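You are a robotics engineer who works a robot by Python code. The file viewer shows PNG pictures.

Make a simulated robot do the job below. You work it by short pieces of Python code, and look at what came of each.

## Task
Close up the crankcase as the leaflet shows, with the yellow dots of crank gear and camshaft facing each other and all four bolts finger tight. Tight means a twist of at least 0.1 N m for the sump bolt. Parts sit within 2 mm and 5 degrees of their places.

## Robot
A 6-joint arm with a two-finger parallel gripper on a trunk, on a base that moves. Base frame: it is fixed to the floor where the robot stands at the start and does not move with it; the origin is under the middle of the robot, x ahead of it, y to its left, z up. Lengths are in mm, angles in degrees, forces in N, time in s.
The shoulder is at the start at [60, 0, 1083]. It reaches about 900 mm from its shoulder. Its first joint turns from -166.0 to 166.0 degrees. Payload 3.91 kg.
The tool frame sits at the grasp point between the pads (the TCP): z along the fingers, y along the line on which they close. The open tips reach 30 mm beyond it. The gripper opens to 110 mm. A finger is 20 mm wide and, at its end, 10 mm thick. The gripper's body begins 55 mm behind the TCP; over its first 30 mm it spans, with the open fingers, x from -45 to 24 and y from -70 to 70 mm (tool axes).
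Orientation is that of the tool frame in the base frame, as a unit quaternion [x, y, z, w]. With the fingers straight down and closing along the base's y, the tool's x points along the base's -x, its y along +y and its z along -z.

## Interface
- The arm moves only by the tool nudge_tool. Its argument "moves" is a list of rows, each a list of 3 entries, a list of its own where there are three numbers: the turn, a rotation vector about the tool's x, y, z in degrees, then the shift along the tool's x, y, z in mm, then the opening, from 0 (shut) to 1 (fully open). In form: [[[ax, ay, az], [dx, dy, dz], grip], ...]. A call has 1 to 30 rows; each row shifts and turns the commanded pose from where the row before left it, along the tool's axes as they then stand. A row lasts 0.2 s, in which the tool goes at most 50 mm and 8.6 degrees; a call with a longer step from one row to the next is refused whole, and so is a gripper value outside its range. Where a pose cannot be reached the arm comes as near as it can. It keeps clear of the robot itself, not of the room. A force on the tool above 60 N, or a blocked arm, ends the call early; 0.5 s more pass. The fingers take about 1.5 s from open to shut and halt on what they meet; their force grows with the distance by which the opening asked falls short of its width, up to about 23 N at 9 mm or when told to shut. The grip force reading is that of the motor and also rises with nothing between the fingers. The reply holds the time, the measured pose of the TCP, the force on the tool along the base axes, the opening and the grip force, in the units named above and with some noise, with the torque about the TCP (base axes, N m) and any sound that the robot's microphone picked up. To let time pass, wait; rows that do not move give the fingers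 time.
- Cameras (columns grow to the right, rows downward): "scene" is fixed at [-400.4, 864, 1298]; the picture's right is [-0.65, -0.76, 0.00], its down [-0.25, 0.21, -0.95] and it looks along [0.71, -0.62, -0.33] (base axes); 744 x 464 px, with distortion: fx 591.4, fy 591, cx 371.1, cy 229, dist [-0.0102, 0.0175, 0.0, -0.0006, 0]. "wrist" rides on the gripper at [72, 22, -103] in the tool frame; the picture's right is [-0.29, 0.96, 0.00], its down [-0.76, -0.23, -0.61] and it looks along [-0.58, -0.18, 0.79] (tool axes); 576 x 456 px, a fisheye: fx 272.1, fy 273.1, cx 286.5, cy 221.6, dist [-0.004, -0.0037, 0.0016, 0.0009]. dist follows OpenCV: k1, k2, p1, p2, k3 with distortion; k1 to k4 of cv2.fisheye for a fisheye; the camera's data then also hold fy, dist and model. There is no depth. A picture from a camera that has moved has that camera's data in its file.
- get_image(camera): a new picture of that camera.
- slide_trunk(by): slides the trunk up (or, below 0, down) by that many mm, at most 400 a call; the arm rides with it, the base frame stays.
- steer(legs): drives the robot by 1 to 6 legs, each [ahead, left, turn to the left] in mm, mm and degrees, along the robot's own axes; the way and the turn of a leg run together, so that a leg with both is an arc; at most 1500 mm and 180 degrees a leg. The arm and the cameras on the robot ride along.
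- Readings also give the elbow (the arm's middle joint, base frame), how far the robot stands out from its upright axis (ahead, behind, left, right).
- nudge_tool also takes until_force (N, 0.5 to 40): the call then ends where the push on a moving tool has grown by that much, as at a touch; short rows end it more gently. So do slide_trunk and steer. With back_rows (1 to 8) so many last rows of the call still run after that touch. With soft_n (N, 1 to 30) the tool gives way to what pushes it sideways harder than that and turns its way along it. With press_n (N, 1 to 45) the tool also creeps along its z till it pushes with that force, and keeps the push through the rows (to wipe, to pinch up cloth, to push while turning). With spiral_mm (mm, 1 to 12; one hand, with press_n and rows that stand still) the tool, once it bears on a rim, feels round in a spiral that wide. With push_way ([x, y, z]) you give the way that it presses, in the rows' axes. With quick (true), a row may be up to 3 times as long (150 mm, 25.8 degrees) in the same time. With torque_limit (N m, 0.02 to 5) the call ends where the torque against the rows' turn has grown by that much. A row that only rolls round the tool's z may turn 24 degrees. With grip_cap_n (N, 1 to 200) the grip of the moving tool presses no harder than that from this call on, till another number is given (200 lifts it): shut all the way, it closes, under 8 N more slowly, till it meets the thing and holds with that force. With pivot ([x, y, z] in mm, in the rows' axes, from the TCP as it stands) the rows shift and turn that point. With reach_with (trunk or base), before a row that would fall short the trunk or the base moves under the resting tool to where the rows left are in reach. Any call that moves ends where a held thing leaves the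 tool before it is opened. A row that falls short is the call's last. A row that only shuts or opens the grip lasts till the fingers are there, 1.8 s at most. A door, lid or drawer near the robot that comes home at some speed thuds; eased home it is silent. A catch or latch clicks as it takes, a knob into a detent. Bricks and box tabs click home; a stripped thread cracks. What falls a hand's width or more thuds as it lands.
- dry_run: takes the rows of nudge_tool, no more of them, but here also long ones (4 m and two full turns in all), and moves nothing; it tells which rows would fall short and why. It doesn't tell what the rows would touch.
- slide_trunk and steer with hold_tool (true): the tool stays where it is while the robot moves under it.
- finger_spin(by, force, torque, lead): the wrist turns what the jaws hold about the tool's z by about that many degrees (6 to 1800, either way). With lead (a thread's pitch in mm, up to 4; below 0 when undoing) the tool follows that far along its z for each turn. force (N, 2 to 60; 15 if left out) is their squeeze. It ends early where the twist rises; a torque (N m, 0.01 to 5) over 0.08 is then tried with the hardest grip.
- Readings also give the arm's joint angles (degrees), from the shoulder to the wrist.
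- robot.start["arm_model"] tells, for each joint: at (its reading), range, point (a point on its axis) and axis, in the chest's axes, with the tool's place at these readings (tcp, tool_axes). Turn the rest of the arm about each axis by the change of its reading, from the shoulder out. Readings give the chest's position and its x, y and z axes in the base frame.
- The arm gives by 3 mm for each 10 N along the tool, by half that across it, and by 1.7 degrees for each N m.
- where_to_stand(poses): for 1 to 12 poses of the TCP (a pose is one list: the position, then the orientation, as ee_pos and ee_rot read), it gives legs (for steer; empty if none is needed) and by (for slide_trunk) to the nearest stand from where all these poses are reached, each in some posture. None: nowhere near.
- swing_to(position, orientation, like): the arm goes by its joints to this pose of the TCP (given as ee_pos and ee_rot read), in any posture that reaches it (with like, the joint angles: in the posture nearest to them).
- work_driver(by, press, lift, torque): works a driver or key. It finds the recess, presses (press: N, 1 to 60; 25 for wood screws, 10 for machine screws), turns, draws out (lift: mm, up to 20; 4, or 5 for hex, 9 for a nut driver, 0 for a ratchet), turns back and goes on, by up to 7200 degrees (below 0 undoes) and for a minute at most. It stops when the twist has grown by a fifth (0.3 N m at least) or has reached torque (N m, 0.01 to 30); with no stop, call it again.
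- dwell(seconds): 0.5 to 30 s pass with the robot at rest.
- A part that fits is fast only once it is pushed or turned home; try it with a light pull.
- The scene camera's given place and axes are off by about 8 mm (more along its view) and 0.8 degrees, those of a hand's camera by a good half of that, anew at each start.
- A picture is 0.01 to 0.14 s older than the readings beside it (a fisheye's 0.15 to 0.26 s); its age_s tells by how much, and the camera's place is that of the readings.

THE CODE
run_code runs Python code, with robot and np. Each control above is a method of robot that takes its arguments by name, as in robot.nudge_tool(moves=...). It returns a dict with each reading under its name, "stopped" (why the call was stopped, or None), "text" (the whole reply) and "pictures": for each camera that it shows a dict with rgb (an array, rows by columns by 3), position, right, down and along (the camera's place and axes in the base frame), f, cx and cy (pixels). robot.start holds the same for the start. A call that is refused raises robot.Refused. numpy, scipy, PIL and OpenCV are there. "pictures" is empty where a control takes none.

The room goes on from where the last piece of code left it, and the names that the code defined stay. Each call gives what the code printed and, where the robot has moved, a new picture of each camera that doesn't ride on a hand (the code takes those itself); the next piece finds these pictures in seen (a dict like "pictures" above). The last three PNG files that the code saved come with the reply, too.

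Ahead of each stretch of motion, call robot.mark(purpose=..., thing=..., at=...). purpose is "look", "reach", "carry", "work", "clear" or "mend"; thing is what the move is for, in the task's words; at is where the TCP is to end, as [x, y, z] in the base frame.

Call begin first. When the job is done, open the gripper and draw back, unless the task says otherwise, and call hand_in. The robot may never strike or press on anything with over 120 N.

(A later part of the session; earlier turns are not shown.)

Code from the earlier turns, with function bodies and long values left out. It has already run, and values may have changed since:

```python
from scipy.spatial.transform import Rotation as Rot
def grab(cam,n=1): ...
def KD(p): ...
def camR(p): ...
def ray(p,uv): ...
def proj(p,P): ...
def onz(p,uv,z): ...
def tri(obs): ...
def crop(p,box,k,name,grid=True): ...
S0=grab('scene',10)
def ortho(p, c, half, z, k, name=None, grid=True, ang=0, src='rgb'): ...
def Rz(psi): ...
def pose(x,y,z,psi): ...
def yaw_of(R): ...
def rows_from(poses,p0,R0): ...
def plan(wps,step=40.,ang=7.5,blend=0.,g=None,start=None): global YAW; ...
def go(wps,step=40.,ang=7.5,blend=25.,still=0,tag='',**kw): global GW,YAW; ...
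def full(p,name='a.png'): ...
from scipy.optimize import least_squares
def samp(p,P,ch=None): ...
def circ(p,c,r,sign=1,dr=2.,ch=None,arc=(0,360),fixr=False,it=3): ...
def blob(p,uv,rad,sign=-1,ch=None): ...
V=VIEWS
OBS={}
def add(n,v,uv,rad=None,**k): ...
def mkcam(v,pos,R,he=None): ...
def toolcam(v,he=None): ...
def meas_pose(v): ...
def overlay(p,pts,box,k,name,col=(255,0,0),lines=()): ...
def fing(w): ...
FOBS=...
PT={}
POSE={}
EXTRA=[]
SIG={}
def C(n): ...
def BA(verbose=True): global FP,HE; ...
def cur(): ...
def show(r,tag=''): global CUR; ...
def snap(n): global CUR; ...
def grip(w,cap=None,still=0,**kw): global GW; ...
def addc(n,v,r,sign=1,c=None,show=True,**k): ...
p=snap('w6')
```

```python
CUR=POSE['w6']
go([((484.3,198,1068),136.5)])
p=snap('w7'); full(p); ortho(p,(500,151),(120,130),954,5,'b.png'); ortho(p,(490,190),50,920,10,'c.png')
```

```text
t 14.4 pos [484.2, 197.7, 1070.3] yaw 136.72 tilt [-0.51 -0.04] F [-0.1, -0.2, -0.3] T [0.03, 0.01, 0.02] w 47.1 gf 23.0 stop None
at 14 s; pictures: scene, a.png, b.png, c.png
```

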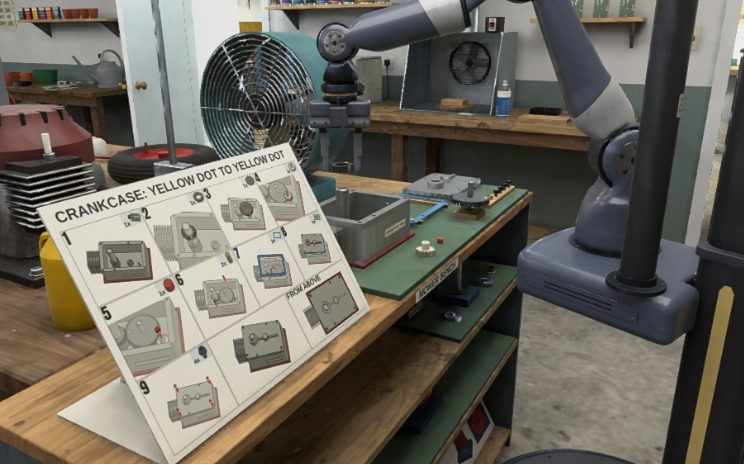

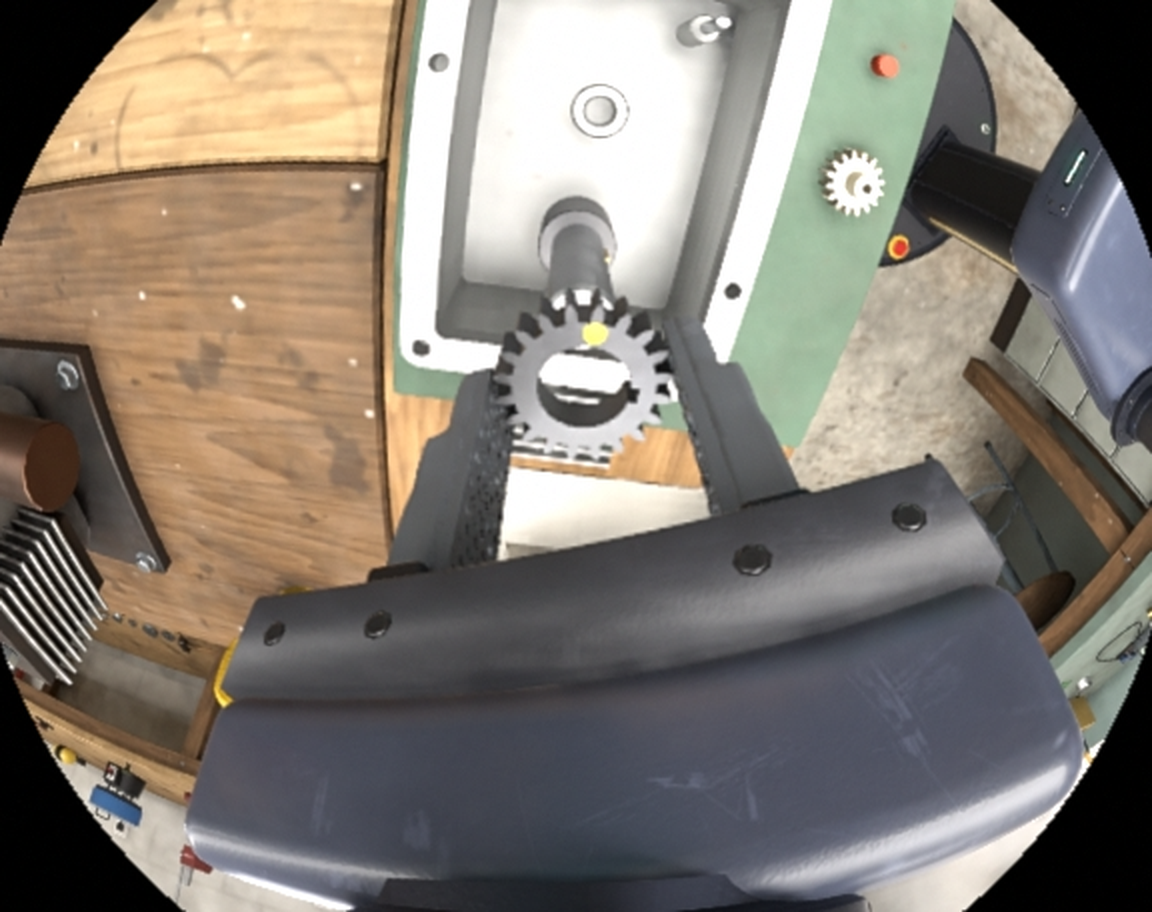

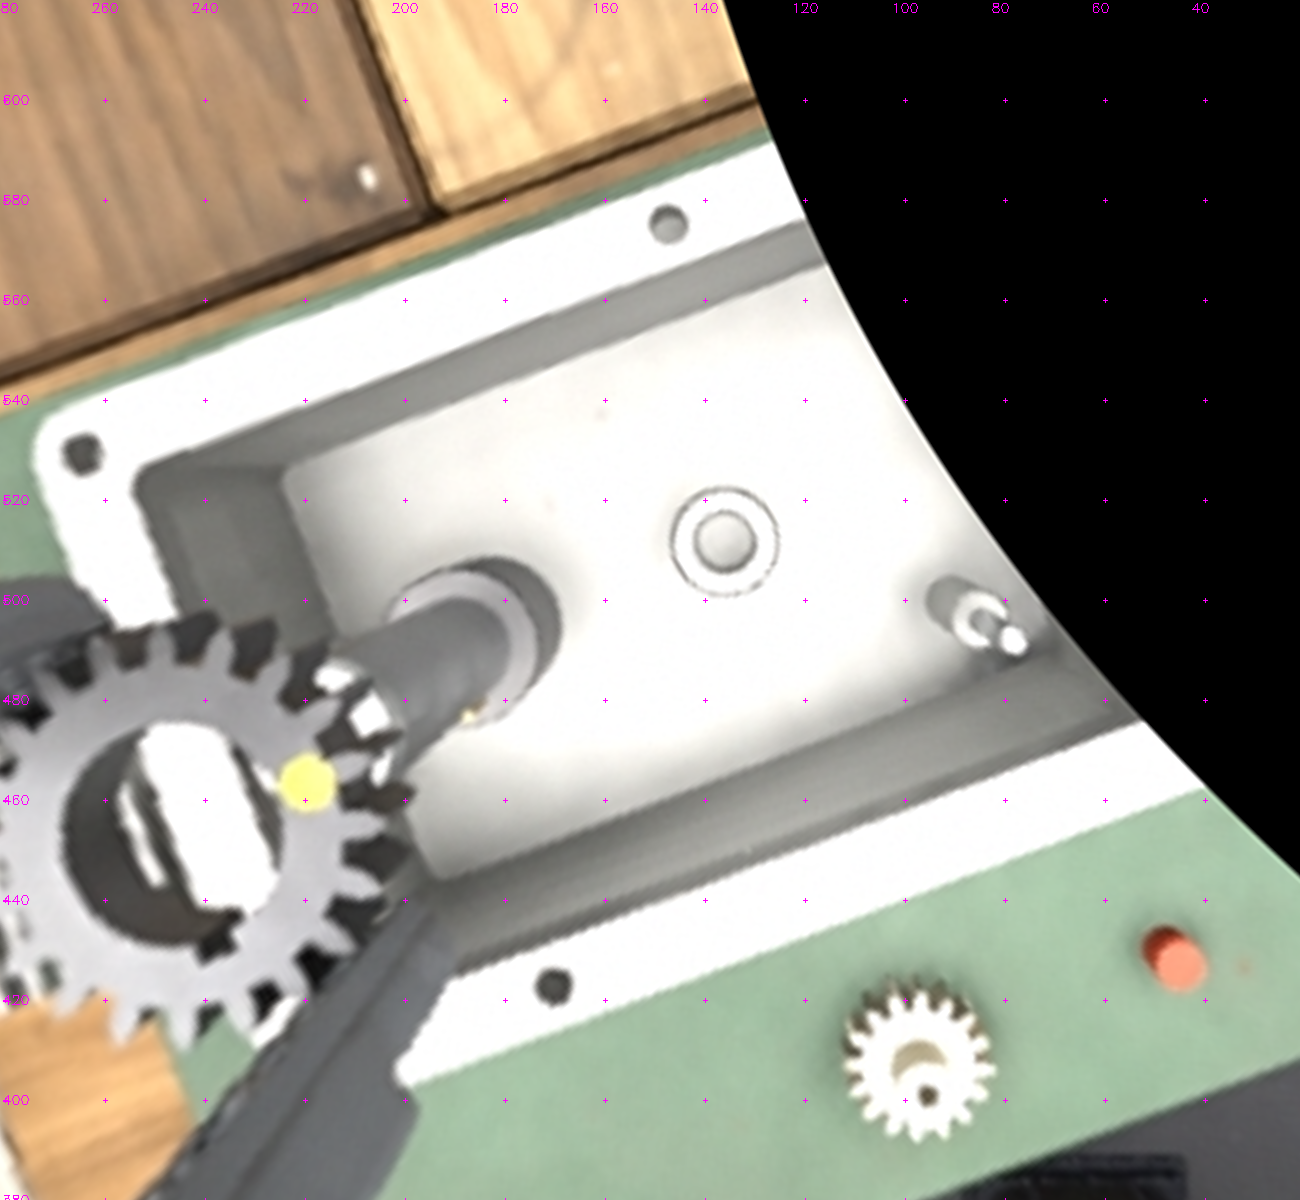

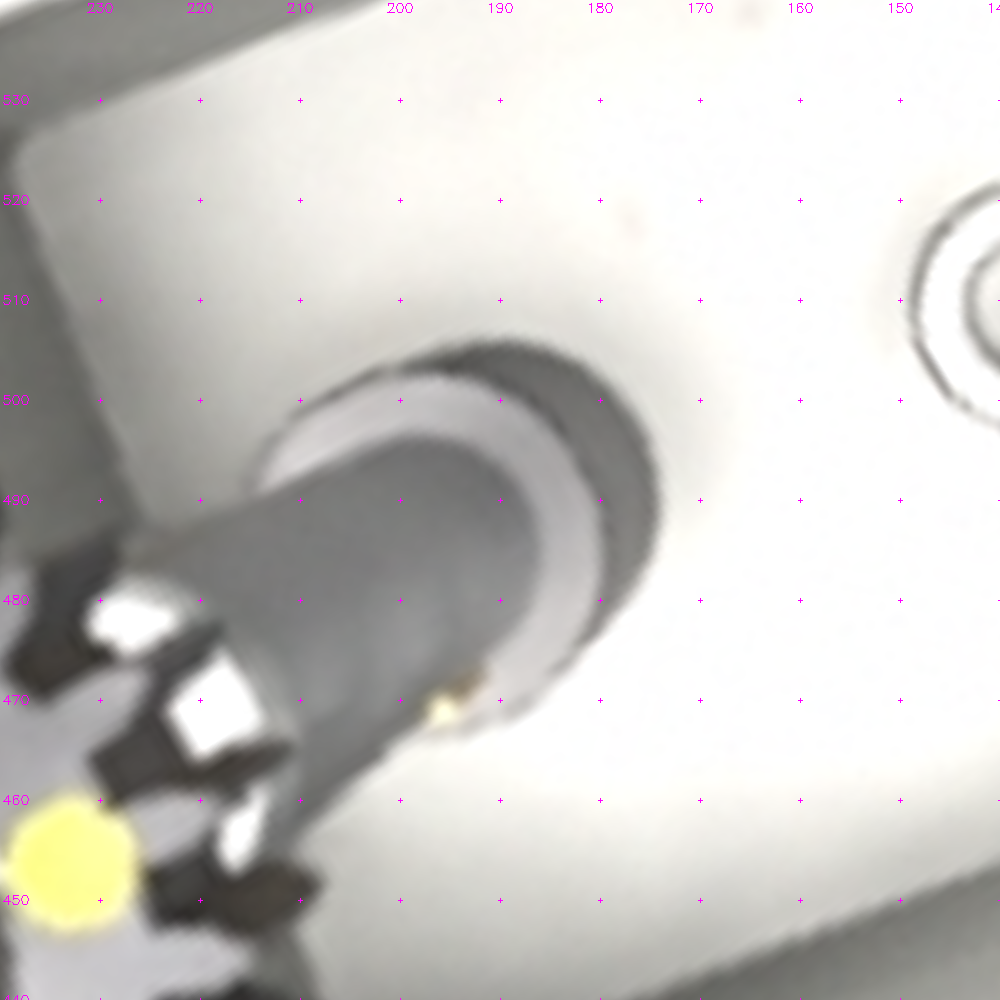

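```python
addc('kFD','w7',4,c=(575.3,147.3,953.8));addc('kND','w7',3.8,c=(423,170.3,953.8));addc('kFL','w7',4,c=(529.3,264.5,953.8))
add('gov','w7',proj(C('w7'),PT['gov'])[0],3.5)
addc('shl','w7',18,-1,c=(485,198,920),arc=(235,365),dr=2)
addc('shl','w6',18,-1,c=(485,198,920),arc=(200,365),dr=2.5)
print(circ(C('w7'),(485,198,920),12,1,arc=(235,365)),circ(C('w6'),(485,198,920),12,1,arc=(225,365)))
c=onz(C('w7'),proj(C('w7'),(511.7,136,954)),895); addc('camb','w7',7.5,1,c=c,dr=2)
c=onz(C('w6'),(299.7,179.3),895); addc('camb','w6',7.5,1,c=c,dr=2)
add('pin','w7',proj(C('w7'),(492.3,78.4,954))[0]);add('pin','w6',(325.8,149.8));add('pin','w0',(534.3,187.2));SIG['pin']=.6
add('key','w7',proj(C('w7'),(469,195.6,920))[0]);add('key','w6',(325.8,239));SIG['key']=.5
EXTRA[:]=[lambda D,he,ps:[(D[a][2]-D[b][2])/.15 for a,b in (('kNR','kFR'),('kNR','kND'),('kNR','kFD'),('kNR','kFL'),('kNR','kNL'),('gNR','gNL'),('gNR','gFL'),('gNR','gFR'),('gNR','gFD'),('cNL','cND')) if a in D and b in D]]
BA()
tc=toolcam(V['w7'])
for z in (18.5,20,22): print(circ(tc,(0,0,z),12.4,1,arc=(100,260)), circ(toolcam(V['w5']),(0,0,z),12.4,1))
ortho(toolcam(V['w5']),(0,0),35,21.5,14,'a.png')
```

```text
kFD w7 [575.06 147.28 953.8 ] d [-0.24 -0.02] r 3.93 e 0.07
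kND w7 [422.47 170.24 953.8 ] d [-0.53 -0.06] r 3.72 e 0.07
kFL w7 [529.1  264.37 953.8 ] d [-0.2  -0.13] r 4.15 e 0.13
shl w7 [484.8  197.57 920.  ] d [-0.2  -0.43] r 17.69 e 0.07
shl w6 [485.57 192.35 920.  ] d [ 0.57 -5.65] r 16.94 e 0.17
(array([484.32, 198.06, 920.  ]), np.float64(12.203452755193528), 0.07017419935577696) (array([484.99, 196.2 , 920.  ]), np.float64(12.968299308740471), 0.15668723552315544)
camb w7 [507.63 136.61 895.  ] d [-0.11  0.04] r 8.13 e 0.12
camb w6 [507.71 135.12 895.  ] d [-0.03  0.97] r 7.77 e 0.27
HE [ 1.9  -3.68  0.21  0.16  0.31 -0.27 -0.56 -0.01  0.94] sd [0.43 0.29 0.8  0.09 0.08 0.07 0.12 0.49 0.41] cost 31.6 79
  w0 [-0.21  0.11 -0.26 -0.01  0.03  0.04] n 11 rms 0.11 []
  w1 [-0.08  0.03  0.11  0.02 -0.01  0.04] n 3 rms 0.12 []
  w2 [ 0.62  0.12 -0.3  -0.02 -0.03 -0.04] n 10 rms 0.14 []
  w3 [-0.63 -0.2   0.75  0.05 -0.   -0.05] n 7 rms 0.14 []
  w4 [ 0.38 -0.05 -0.35 -0.04  0.02  0.04] n 8 rms 0.09 []
  w6 [-0.28  0.14 -0.12  0.01 -0.    0.03] n 9 rms 0.21 []
  w7 [ 0.19 -0.17  0.17 -0.02  0.01 -0.04] n 7 rms 0.18 []
    gNR [ 578.77 -200.33  879.43] [0.5  0.4  1.16] 5
    gNL [512.4  -21.27 879.42] [0.41 0.5  1.16] 4
    gFL [634.79  24.25 879.44] [0.57 0.66 1.17] 3
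    cNL [ 592.91 -237.87  887.82] [0.59 0.45 1.19] 4
    dot [ 564.55 -337.51  880.55] [0.68 0.34 1.51] 4
    gFR [ 700.99 -154.8   879.43] [0.81 0.64 1.17] 3
    gFD [680.2  -92.74 879.43] [0.71 0.75 1.17] 3
    gear0 [ 579.87 -344.01  879.82] [0.75 0.36 1.46] 4
    cND [ 608.27 -285.29  887.82] [0.69 0.37 1.19] 2
    dw1 [ 503.74 -272.57  892.44] [0.43 0.88 2.3 ] 3
    kNR [473.69  39.19 953.62] [0.42 0.51 1.2 ] 2
    kFR [595.87  84.61 953.62] [0.52 0.71 1.21] 2
    kND [422.49 170.13 953.65] [0.56 0.61 1.2 ] 2
    kFD [575.38 147.01 953.62] [0.51 0.66 1.21] 2
    gov [365.88  84.46 893.79] [0.53 0.53 1.27] 3
    shl [483.64 199.62 911.31] [0.53 0.85 1.67] 2
    camb [507.55 136.42 892.92] [0.46 0.66 1.57] 2
    pin [490.9   75.86 944.9 ] [0.51 0.61 1.44] 3
    key [471.65 193.15 929.39] [0.71 1.04 2.05] 2
(array([ 2.06, -0.02, 18.5 ]), np.float64(12.411205723123478), 0.07083542018055677) (array([ 1.93, -0.03, 18.5 ]), np.float64(12.335248552341707), 0.06511254629271424)
(array([ 1.18, -0.24, 20.  ]), np.float64(12.57477533123227), 0.07167458295924245) (array([ 1.04, -0.27, 20.  ]), np.float64(12.485692811881483), 0.05735839128572451)
(array([-0.01, -0.54, 22.  ]), np.float64(12.772682971467463), 0.07153436397132129) (array([-0.15, -0.57, 22.  ]), np.float64(12.688659475049002), 0.06466774831634758)
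at 14 s; pictures: a.png
```

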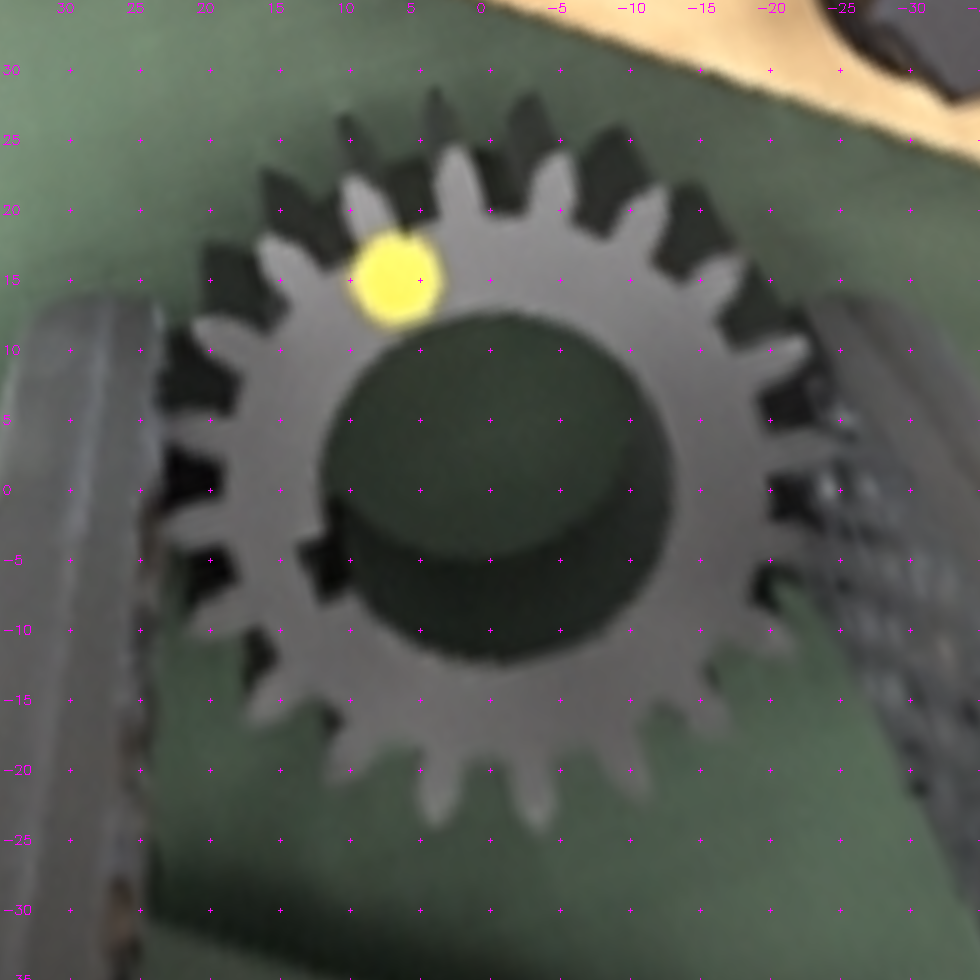

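```python
import inspect
del OBS[('shl','w6')]
FO=FOBS[:]; FOBS[:]=[]
BA(False)
print({k:PT[k] for k in ('gear0','kNR','camb','key')},POSE['w4'][0])
FOBS[:]=FO; BA(False)
for z in (910,915,920):
    print(z,circ(C('w7'),(484.5,198.5,z),18,-1,arc=(235,365)),circ(C('w7'),(484.5,198.5,z),12.3,1,arc=(235,365),dr=1.5))
ortho(C('w6'),(485,198),35,915,10,'a.png');ortho(C('w7'),(485,198),35,915,10,'b.png')
```

```text
HE [ 1.66 -2.93 -0.05  0.14  0.31 -0.33 -0.    0.    0.  ] sd [0.69 0.96 3.   0.1  0.09 0.14 0.7  0.5  0.7 ] cost 23.0 60
  w6 [-0.07  0.18 -0.14  0.01 -0.01  0.02] n 8 rms 0.24 []
  w7 [ 0.14 -0.12  0.12 -0.02  0.01 -0.03] n 6 rms 0.19 []
{'gear0': array([ 579.96, -343.29,  880.33]), 'kNR': array([473.28,  39.17, 954.13]), 'camb': array([507.01, 136.25, 893.69]), 'key': array([471.09, 192.79, 930.15])} [ 580.7  -343.08  901.73]
HE [ 1.88 -3.67  0.23  0.16  0.3  -0.27 -0.56 -0.01  0.93] sd [0.43 0.29 0.8  0.09 0.08 0.07 0.12 0.49 0.41] cost 30.8 78
  w6 [-0.23  0.14 -0.12  0.01 -0.    0.02] n 8 rms 0.24 []
  w7 [ 0.15 -0.17  0.15 -0.02  0.01 -0.03] n 6 rms 0.19 []
910 (array([483.28, 199.94, 910.  ]), np.float64(18.396163107304474), 0.06918131324332677) (array([482.8 , 200.43, 910.  ]), np.float64(12.656518206011734), 0.06183143394075419)
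915 (array([484.1 , 198.69, 915.  ]), np.float64(18.060352479140835), 0.06731526112551833) (array([483.64, 199.15, 915.  ]), np.float64(12.402658533291717), 0.05420472358522055)
920 (array([484.93, 197.41, 920.  ]), np.float64(17.69417601720153), 0.06775604525281409) (array([484.48, 197.87, 920.  ]), np.float64(12.162477464730376), 0.052193545271973285)
at 14 s; pictures: a.png, b.png
```

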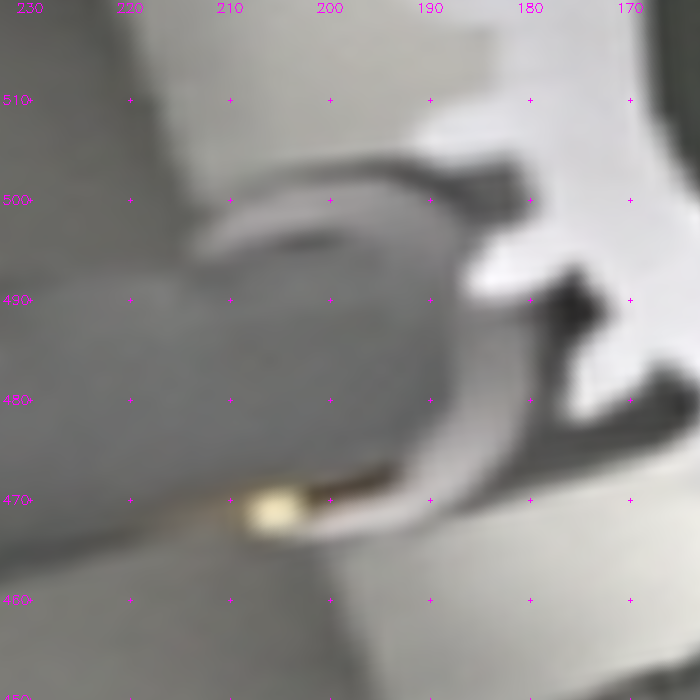

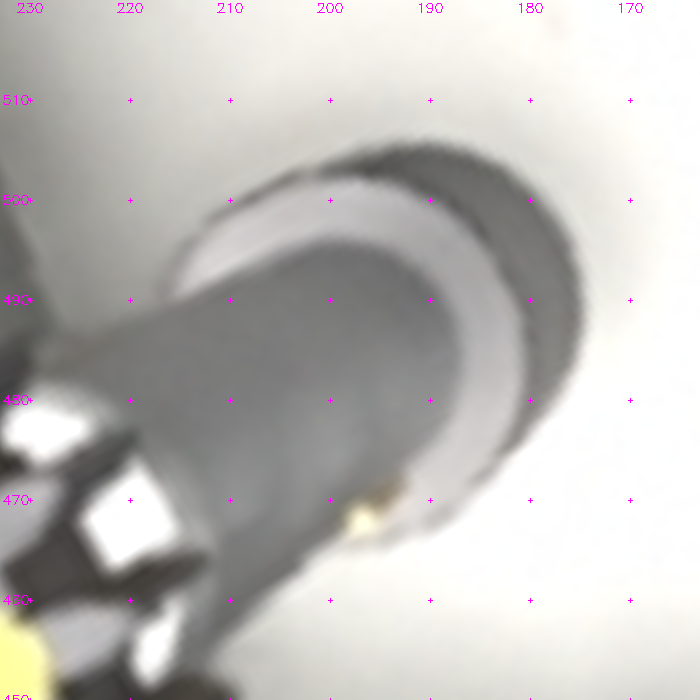

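```python
# scene camera correction from known points
sp={'kNR':(404.6,197.6),'kFR':(352.3,189.8),'kND':(373.2,214.9),'gNL':(412.2,221),'gov':(425,241.6),'cNL':(458.7,189.2)}
def sc(x):
    q=dict(S0); M=Rot.from_rotvec(x[3:],degrees=True).as_matrix()@camR(S0); q['position']=S0['position']+x[:3]; q['right'],q['down'],q['along']=M.T; return q
s=least_squares(lambda x:np.r_[x[:3]/8,x[3:]/.8,((proj(sc(x),[PT[k] for k in sp])-list(sp.values()))/.3).ravel()],np.zeros(6)); SX=s.x; print(SX,s.fun[6:]*.3)
def SC():
    q=sc(SX); q['rgb']=grab('scene')['rgb']; return q
print(proj(sc(SX),[[484,199,z] for z in (990,995,1000,1005)]))
CUR=POSE['w7']; print(CUR[0],np.degrees(CUR[1].apply([0,0,1])[:2]))
go([((484.0,198.7,1041),135.8)],step=15)
p=snap('w8'); full(p)
for n in ('kFD','kND','kFL'): addc(n,'w8',4)
addc('camb','w8',8)
```

```text
[-13.63 -41.45   2.46   1.56  -0.84   2.38] [ 0.86 -1.02  0.51 -0.37 -1.63  0.81  2.39 -1.29  0.34  0.55 -2.47  1.32]
[[339.21 193.7 ]
 [339.09 191.18]
 [338.96 188.66]
 [338.83 186.13]]
[ 484.34  197.55 1069.54] [-0.46  0.01]
 t 15.4 pos [482.9, 198.9, 1039.7] yaw 135.84 tilt [ 0.06 -0.15] F [-0.3, 0.5, -0.9] T [-0.01, 0.06, -0.01] w 47.1 gf 23.2 stop None
kFD w8 [574.41 145.69 953.61] d [-0.92 -1.33] r 3.99 e 0.06
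kND w8 [421.75 169.04 953.65] d [-0.72 -1.08] r 3.80 e 0.07
Traceback (most recent call last):
  File "code19", line 13, in <module>
    for n in ('kFD','kND','kFL'): addc(n,'w8',4)
                                  ~~~~^^^^^^^^^^
  File "code13", line 3, in addc
    c=PT[n] if c is None else c
      ~~^^^
KeyError: 'kFL'
at 15 s; pictures: scene, a.png
```

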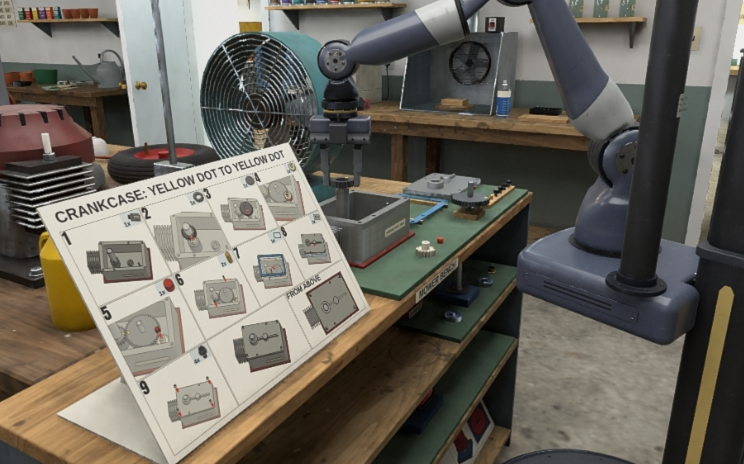

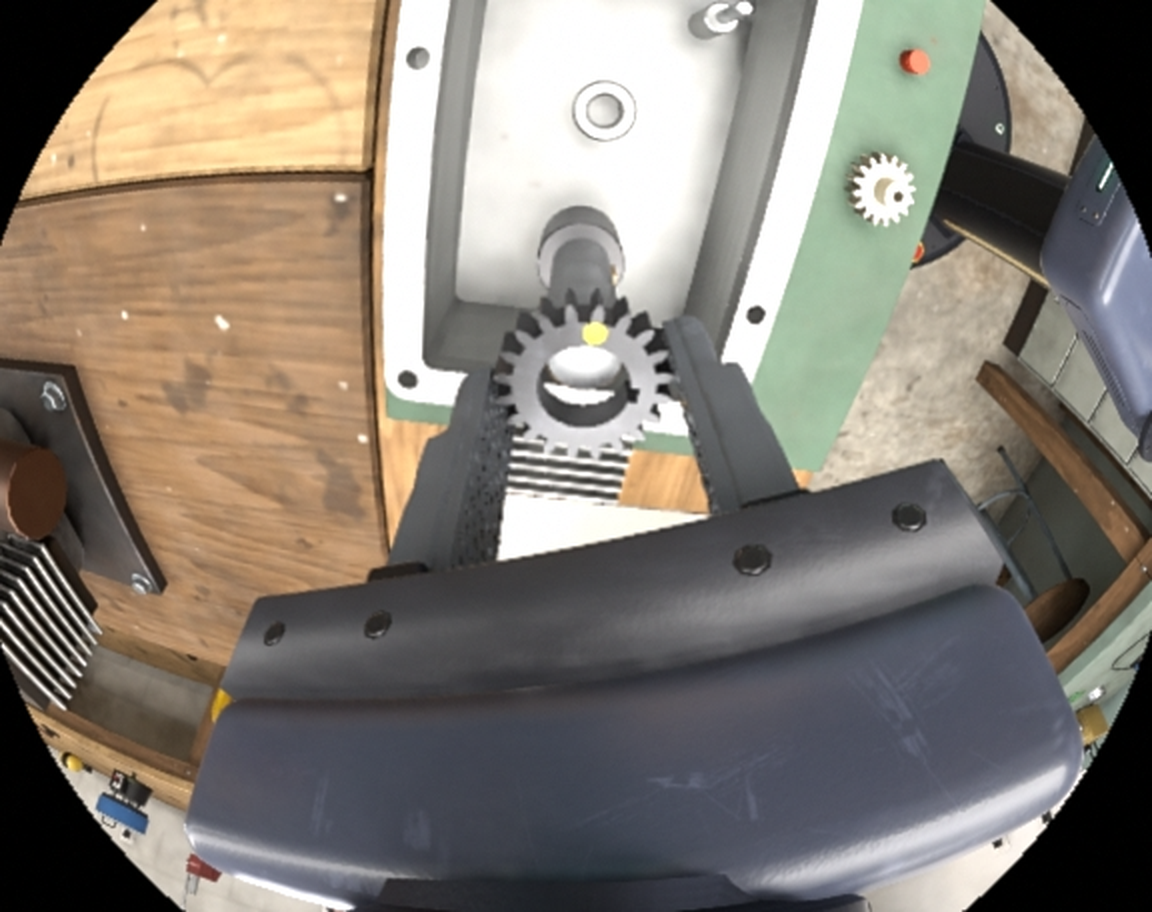

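```python
addc('kFL','w8',4,c=(528.5,263.3,953.6));addc('camb','w8',8,c=PT['camb']+[-.8,-1.2,0]);add('gov','w8',(448.7,98),4)
BA(False)
sp['cND']=sp.pop('cNL'); sp['kNL']=(359.5,221.8); PT['kNL']=PT['kNR']+PT['kFL']-PT['kFR']
s=least_squares(lambda x:np.r_[x[:3]/8,x[3:]/.8,((proj(sc(x),[PT[k] for k in sp])-list(sp.values()))/.3).ravel()],np.zeros(6)); SX=s.x; print(SX,s.fun[6:]*.3)
print(proj(sc(SX),[[484,199,z] for z in (990,995,1000,1005)]))
CUR=POSE['w8']; print(CUR[0],yaw_of(CUR[1]),np.degrees(CUR[1].apply([0,0,1])[:2]),'gear bottom',CUR[0]+CUR[1].apply([0,-.4,33.8]))
print(circ(C('w8'),(484,198.8,915),18,-1,arc=(235,365)))
for z in (992,996,1000): print(circ(C('w8'),(484,198.8,z),10.5,-1,arc=(50,200),dr=3))
ortho(C('w8'),(484,199),35,996,12,'a.png');crop(SC(),(300,150,400,240),9,'b.png')
```

```text
kFL w8 [528.74 262.74 953.6 ] d [ 0.24 -0.56] r 4.24 e 0.07
camb w8 [506.57 134.99 892.87] d [-0.2  -0.25] r 8.22 e 0.06
HE [ 1.91 -3.69  0.18  0.16  0.31 -0.28 -0.55 -0.01  0.96] sd [0.42 0.29 0.79 0.09 0.08 0.07 0.12 0.49 0.41] cost 36.8 88
  w7 [-0.07 -0.59  0.02 -0.06  0.05 -0.06] n 7 rms 0.19 []
  w8 [ 0.41  0.64  0.06  0.05 -0.05  0.04] n 5 rms 0.08 []
[-5.5   9.27 -3.35 -0.03 -0.35  0.68] [ 0.22 -0.14 -0.01  0.04  0.36  0.04 -0.16 -0.29  0.15  0.11 -0.06  0.12 -0.51  0.12]
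[[341.56 193.06]
 [341.51 190.58]
 [341.46 188.09]
 [341.41 185.6 ]]
[ 483.14  198.91 1039.43] 135.88039948368325 [ 0.1  -0.08] gear bottom [ 483.48  199.15 1005.63]
(array([483.76, 198.23, 915.  ]), np.float64(18.18270421781634), 0.07489088336010674)
(array([482.63, 196.31, 992.  ]), np.float64(13.685521168890988), 0.6164055747226174)
(array([487.3 , 192.39, 996.  ]), np.float64(17.122250092058458), 0.8780274814857929)
(array([ 489.76,  187.1 , 1000.  ]), np.float64(20.552257911252376), 0.5117020386973916)
at 15 s; pictures: a.png, b.png
```

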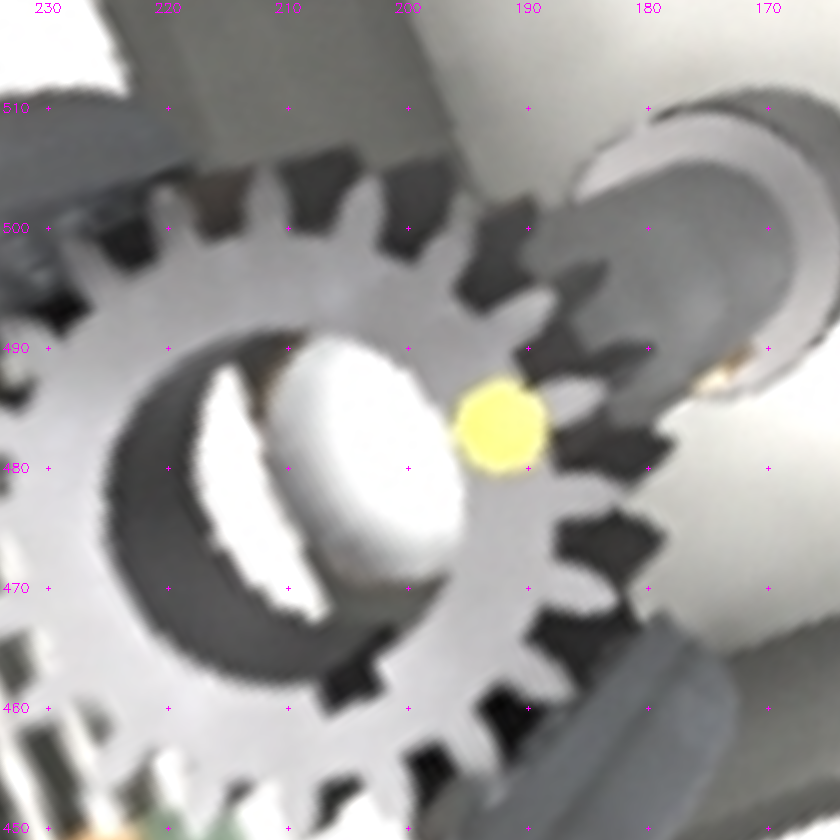

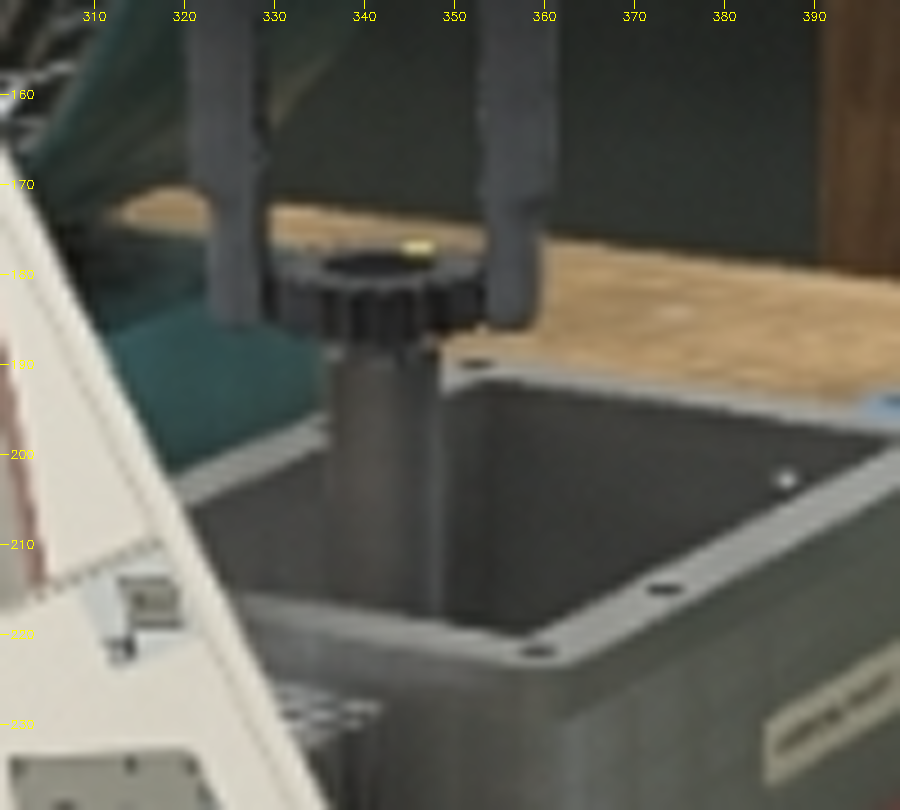

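```python
robot.mark(purpose='carry',thing='crank gear',at=[483.5,198.2,949])
r=go([((483.5,198.2,1032),135.9),((483.5,198.2,945),135.9)],step=8,blend=2,until_force=7)
p=snap('w9'); full(p);crop(SC(),(300,130,420,240),8,'b.png')
```

```text
t 20.0 pos [483.0, 198.9, 948.6] yaw 135.69 tilt [-0.04 -0.11] F [-2.9, 1.4, 0.5] T [0.04, 0.07, 0.03] w 47.1 gf 22.6 stop stopped in row 13: the force on the tool changed by as much as was asked; the commanded pose now lies on the row's line, as far along as the tool got
    {'stopped in row 13': "the force on the tool changed by as much as was asked; the commanded pose now lies on the row's line, as far along as the tool got"}
at 20 s; pictures: scene, a.png, b.png
```

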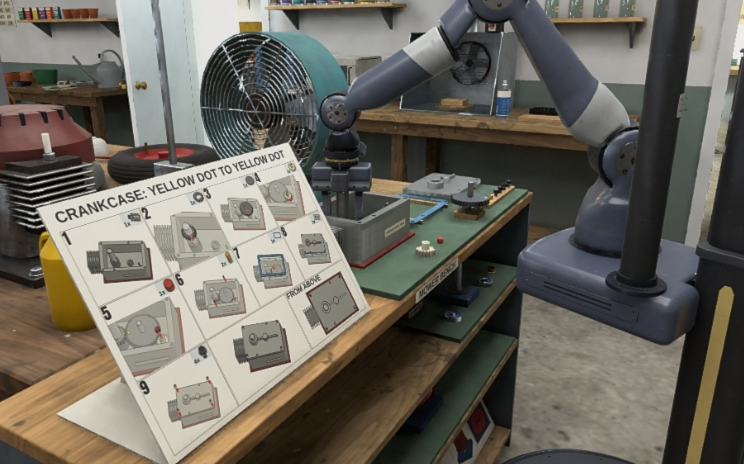

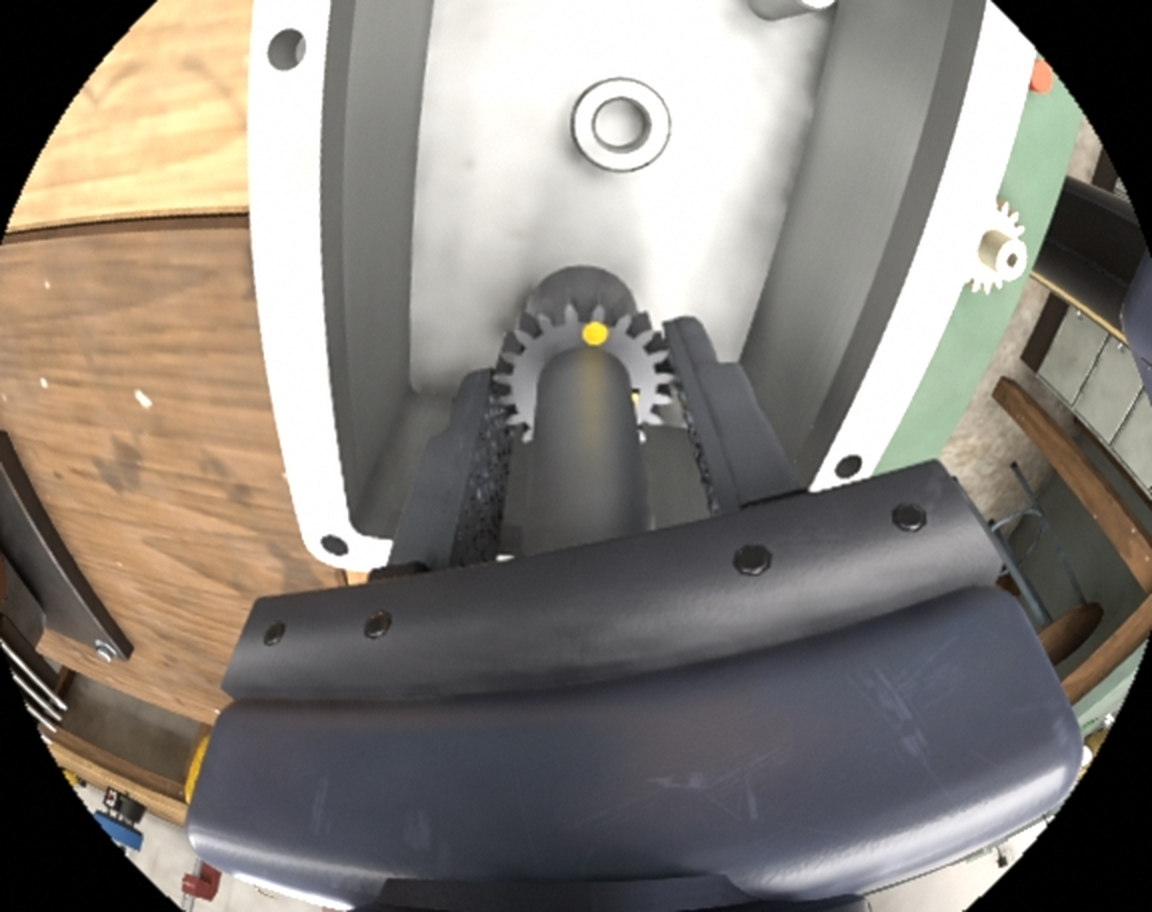

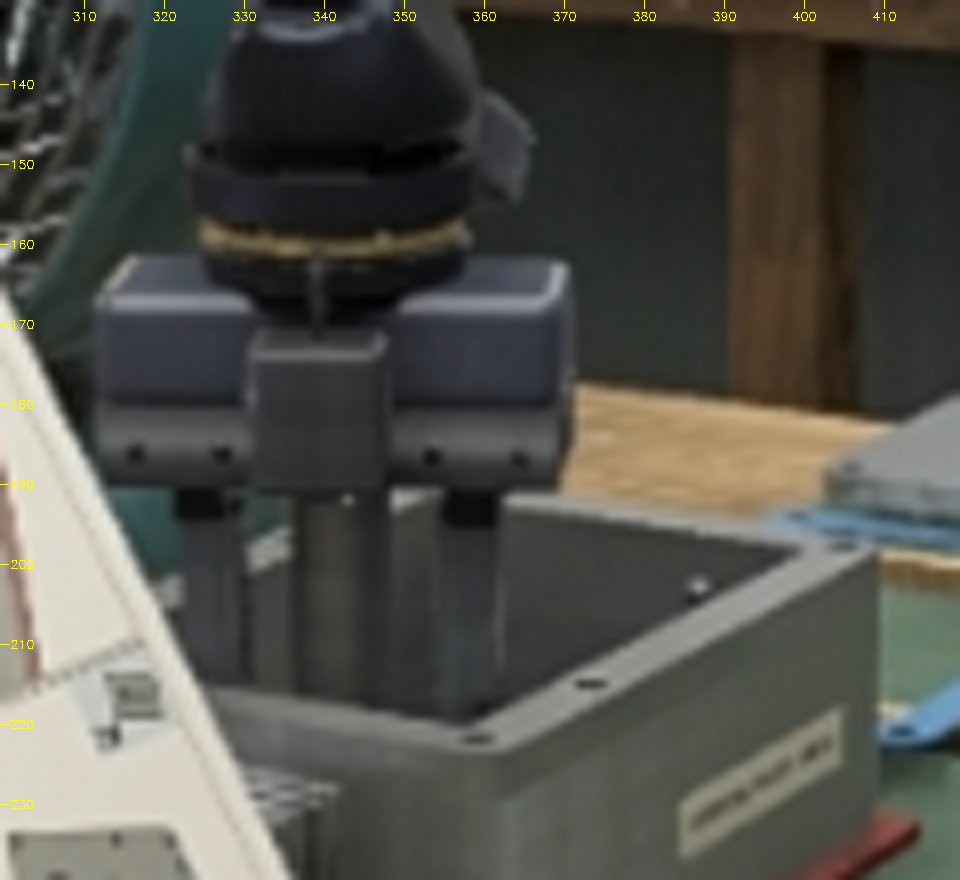

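```python
for n in ('kFD','kND','kFL'): addc(n,'w9',4)
addc('camb','w9',8);add('gov','w9',(505.5,130),5)
BA(False); print(POSE['w9'][0],PT['camb'],PT['gov'])
ortho(C('w9'),(495,168),(50,70),927,9,'a.png')
print(tri([(C('w1'),(505,174)),(C('w2'),(474.5,18.3)),(sc(SX),(470.5,181.5))]))
print(tri([(C('w1'),(484.3,152)),(sc(SX),(485.5,197))]))
ortho(C('w1'),(478,-178),60,913,7,'b.png');ortho(C('w2'),(478,-178),60,913,7,'c.png')
```

```text
kFD w9 [574.56 146.42 953.83] d [-0.41 -0.04] r 4.06 e 0.01
kND w9 [421.85 170.11 953.85] d [-0.5  0.5] r 3.86 e 0.07
kFL w9 [529.01 263.55 953.83] d [-0.12  0.01] r 4.27 e 0.08
camb w9 [506.58 135.8  893.7 ] d [-0.7   0.01] r 8.31 e 0.05
HE [ 2.   -3.69  0.11  0.15  0.32 -0.29 -0.54 -0.    1.  ] sd [0.4  0.27 0.79 0.09 0.08 0.07 0.12 0.49 0.41] cost 40.7 98
  w8 [ 0.34  0.67  0.07  0.04 -0.03  0.  ] n 5 rms 0.08 []
  w9 [ 0.24 -0.13 -0.07  0.02 -0.03  0.08] n 5 rms 0.10 []
[483.21 198.13 948.36] [507.1  135.71 894.11] [365.58  84.03 894.36]
(array([ 479.4 , -177.88,  951.97]), [0.37, 0.73, 0.75])
(array([ 451.42, -202.16,  915.87]), [0.76, 0.76])
at 20 s; pictures: a.png, b.png, c.png
```

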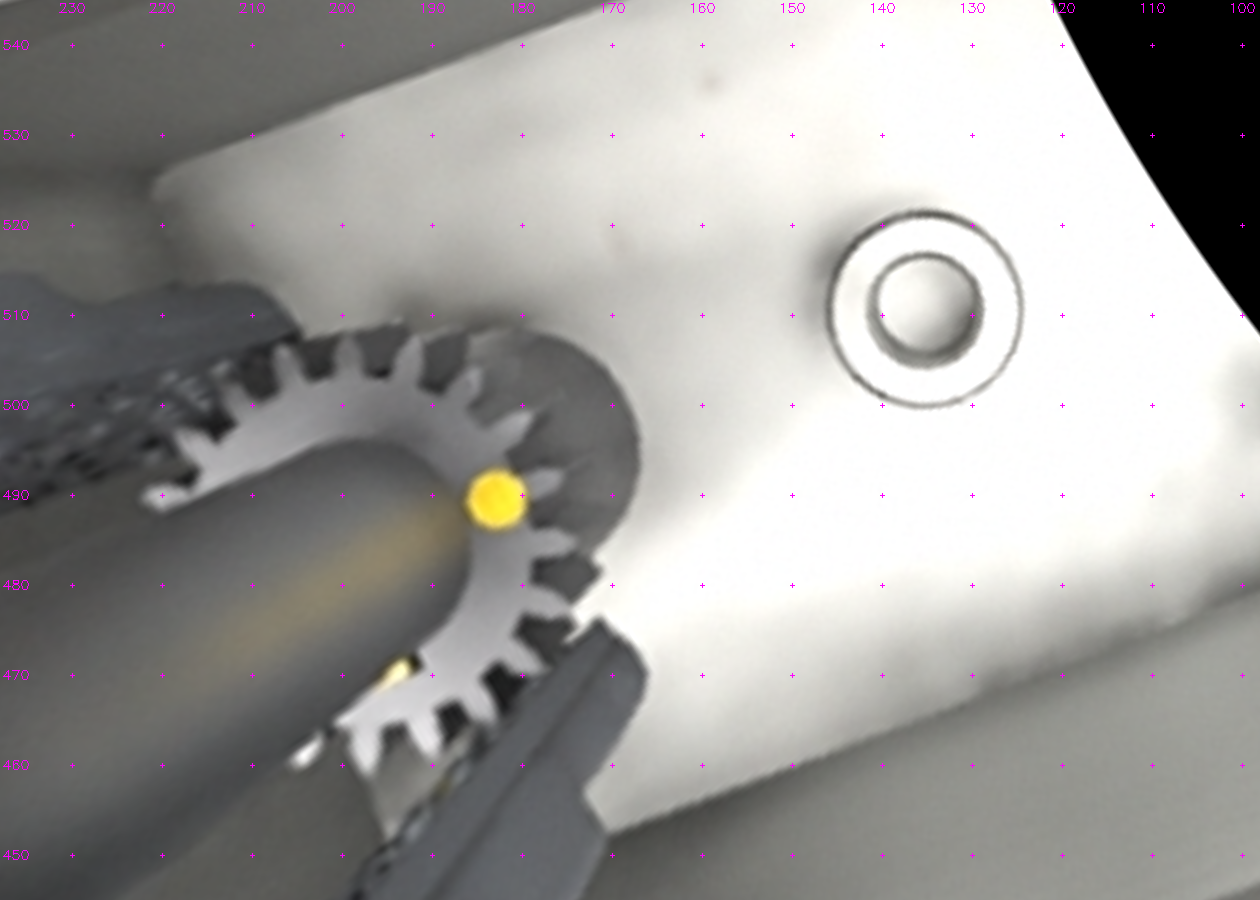

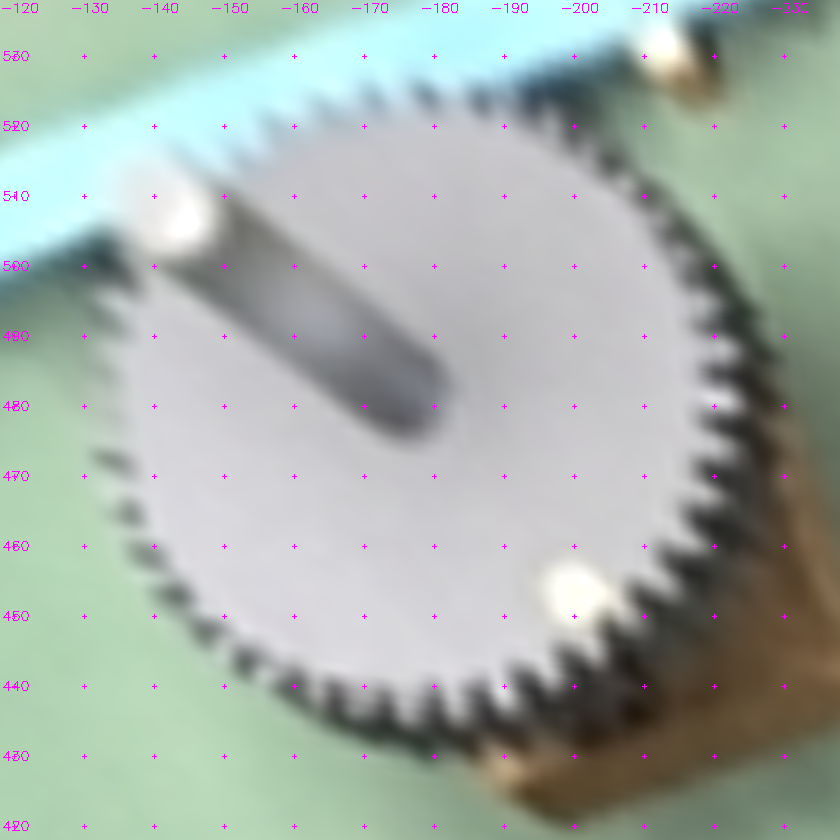

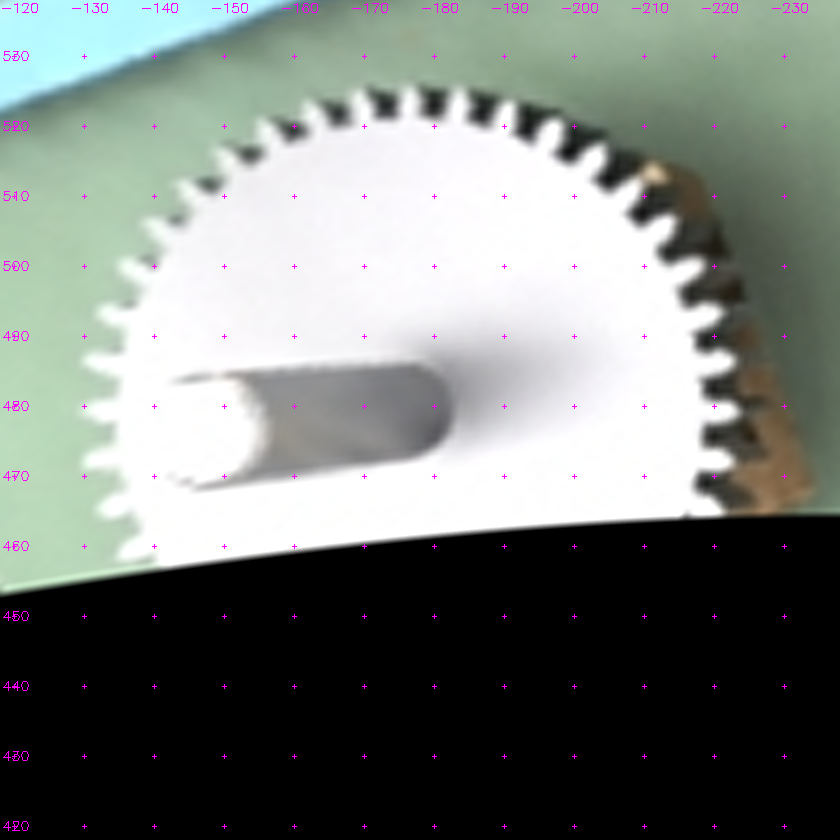

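```python
robot.mark(purpose='clear',thing='crank gear',at=[483.5,198.2,1050])
grip(56); CUR=POSE['w9']
robot.mark(purpose='reach',thing='camshaft',at=[479.4,-177.5,953])
go([((483.2,198.2,1070),135.8,56),((479.4,-150,1060),95,40),((479.4,-177.5,1015),90,36)],blend=30)
p=snap('w10'); full(p); ortho(p,(479,-178),55,915,9,'b.png')
```

```text
grip t 20.6 pos [484.5, 198.4, 949.0] yaw 135.69 tilt [-0.04 -0.11] F [0.2, 0.0, -0.1] T [-0.04, -0.02, 0.0] w 56.0 gf 0.0 stop None
    {'mean force': [-1.1, 0.3, -0.17]}
 t 24.4 pos [478.8, -177.3, 1015.5] yaw 89.92 tilt [0.08 0.08] F [-0.2, 0.1, -0.7] T [0.02, -0.03, 0.0] w 36.8 gf 0.0 stop None
at 24 s; pictures: scene, a.png, b.png
```

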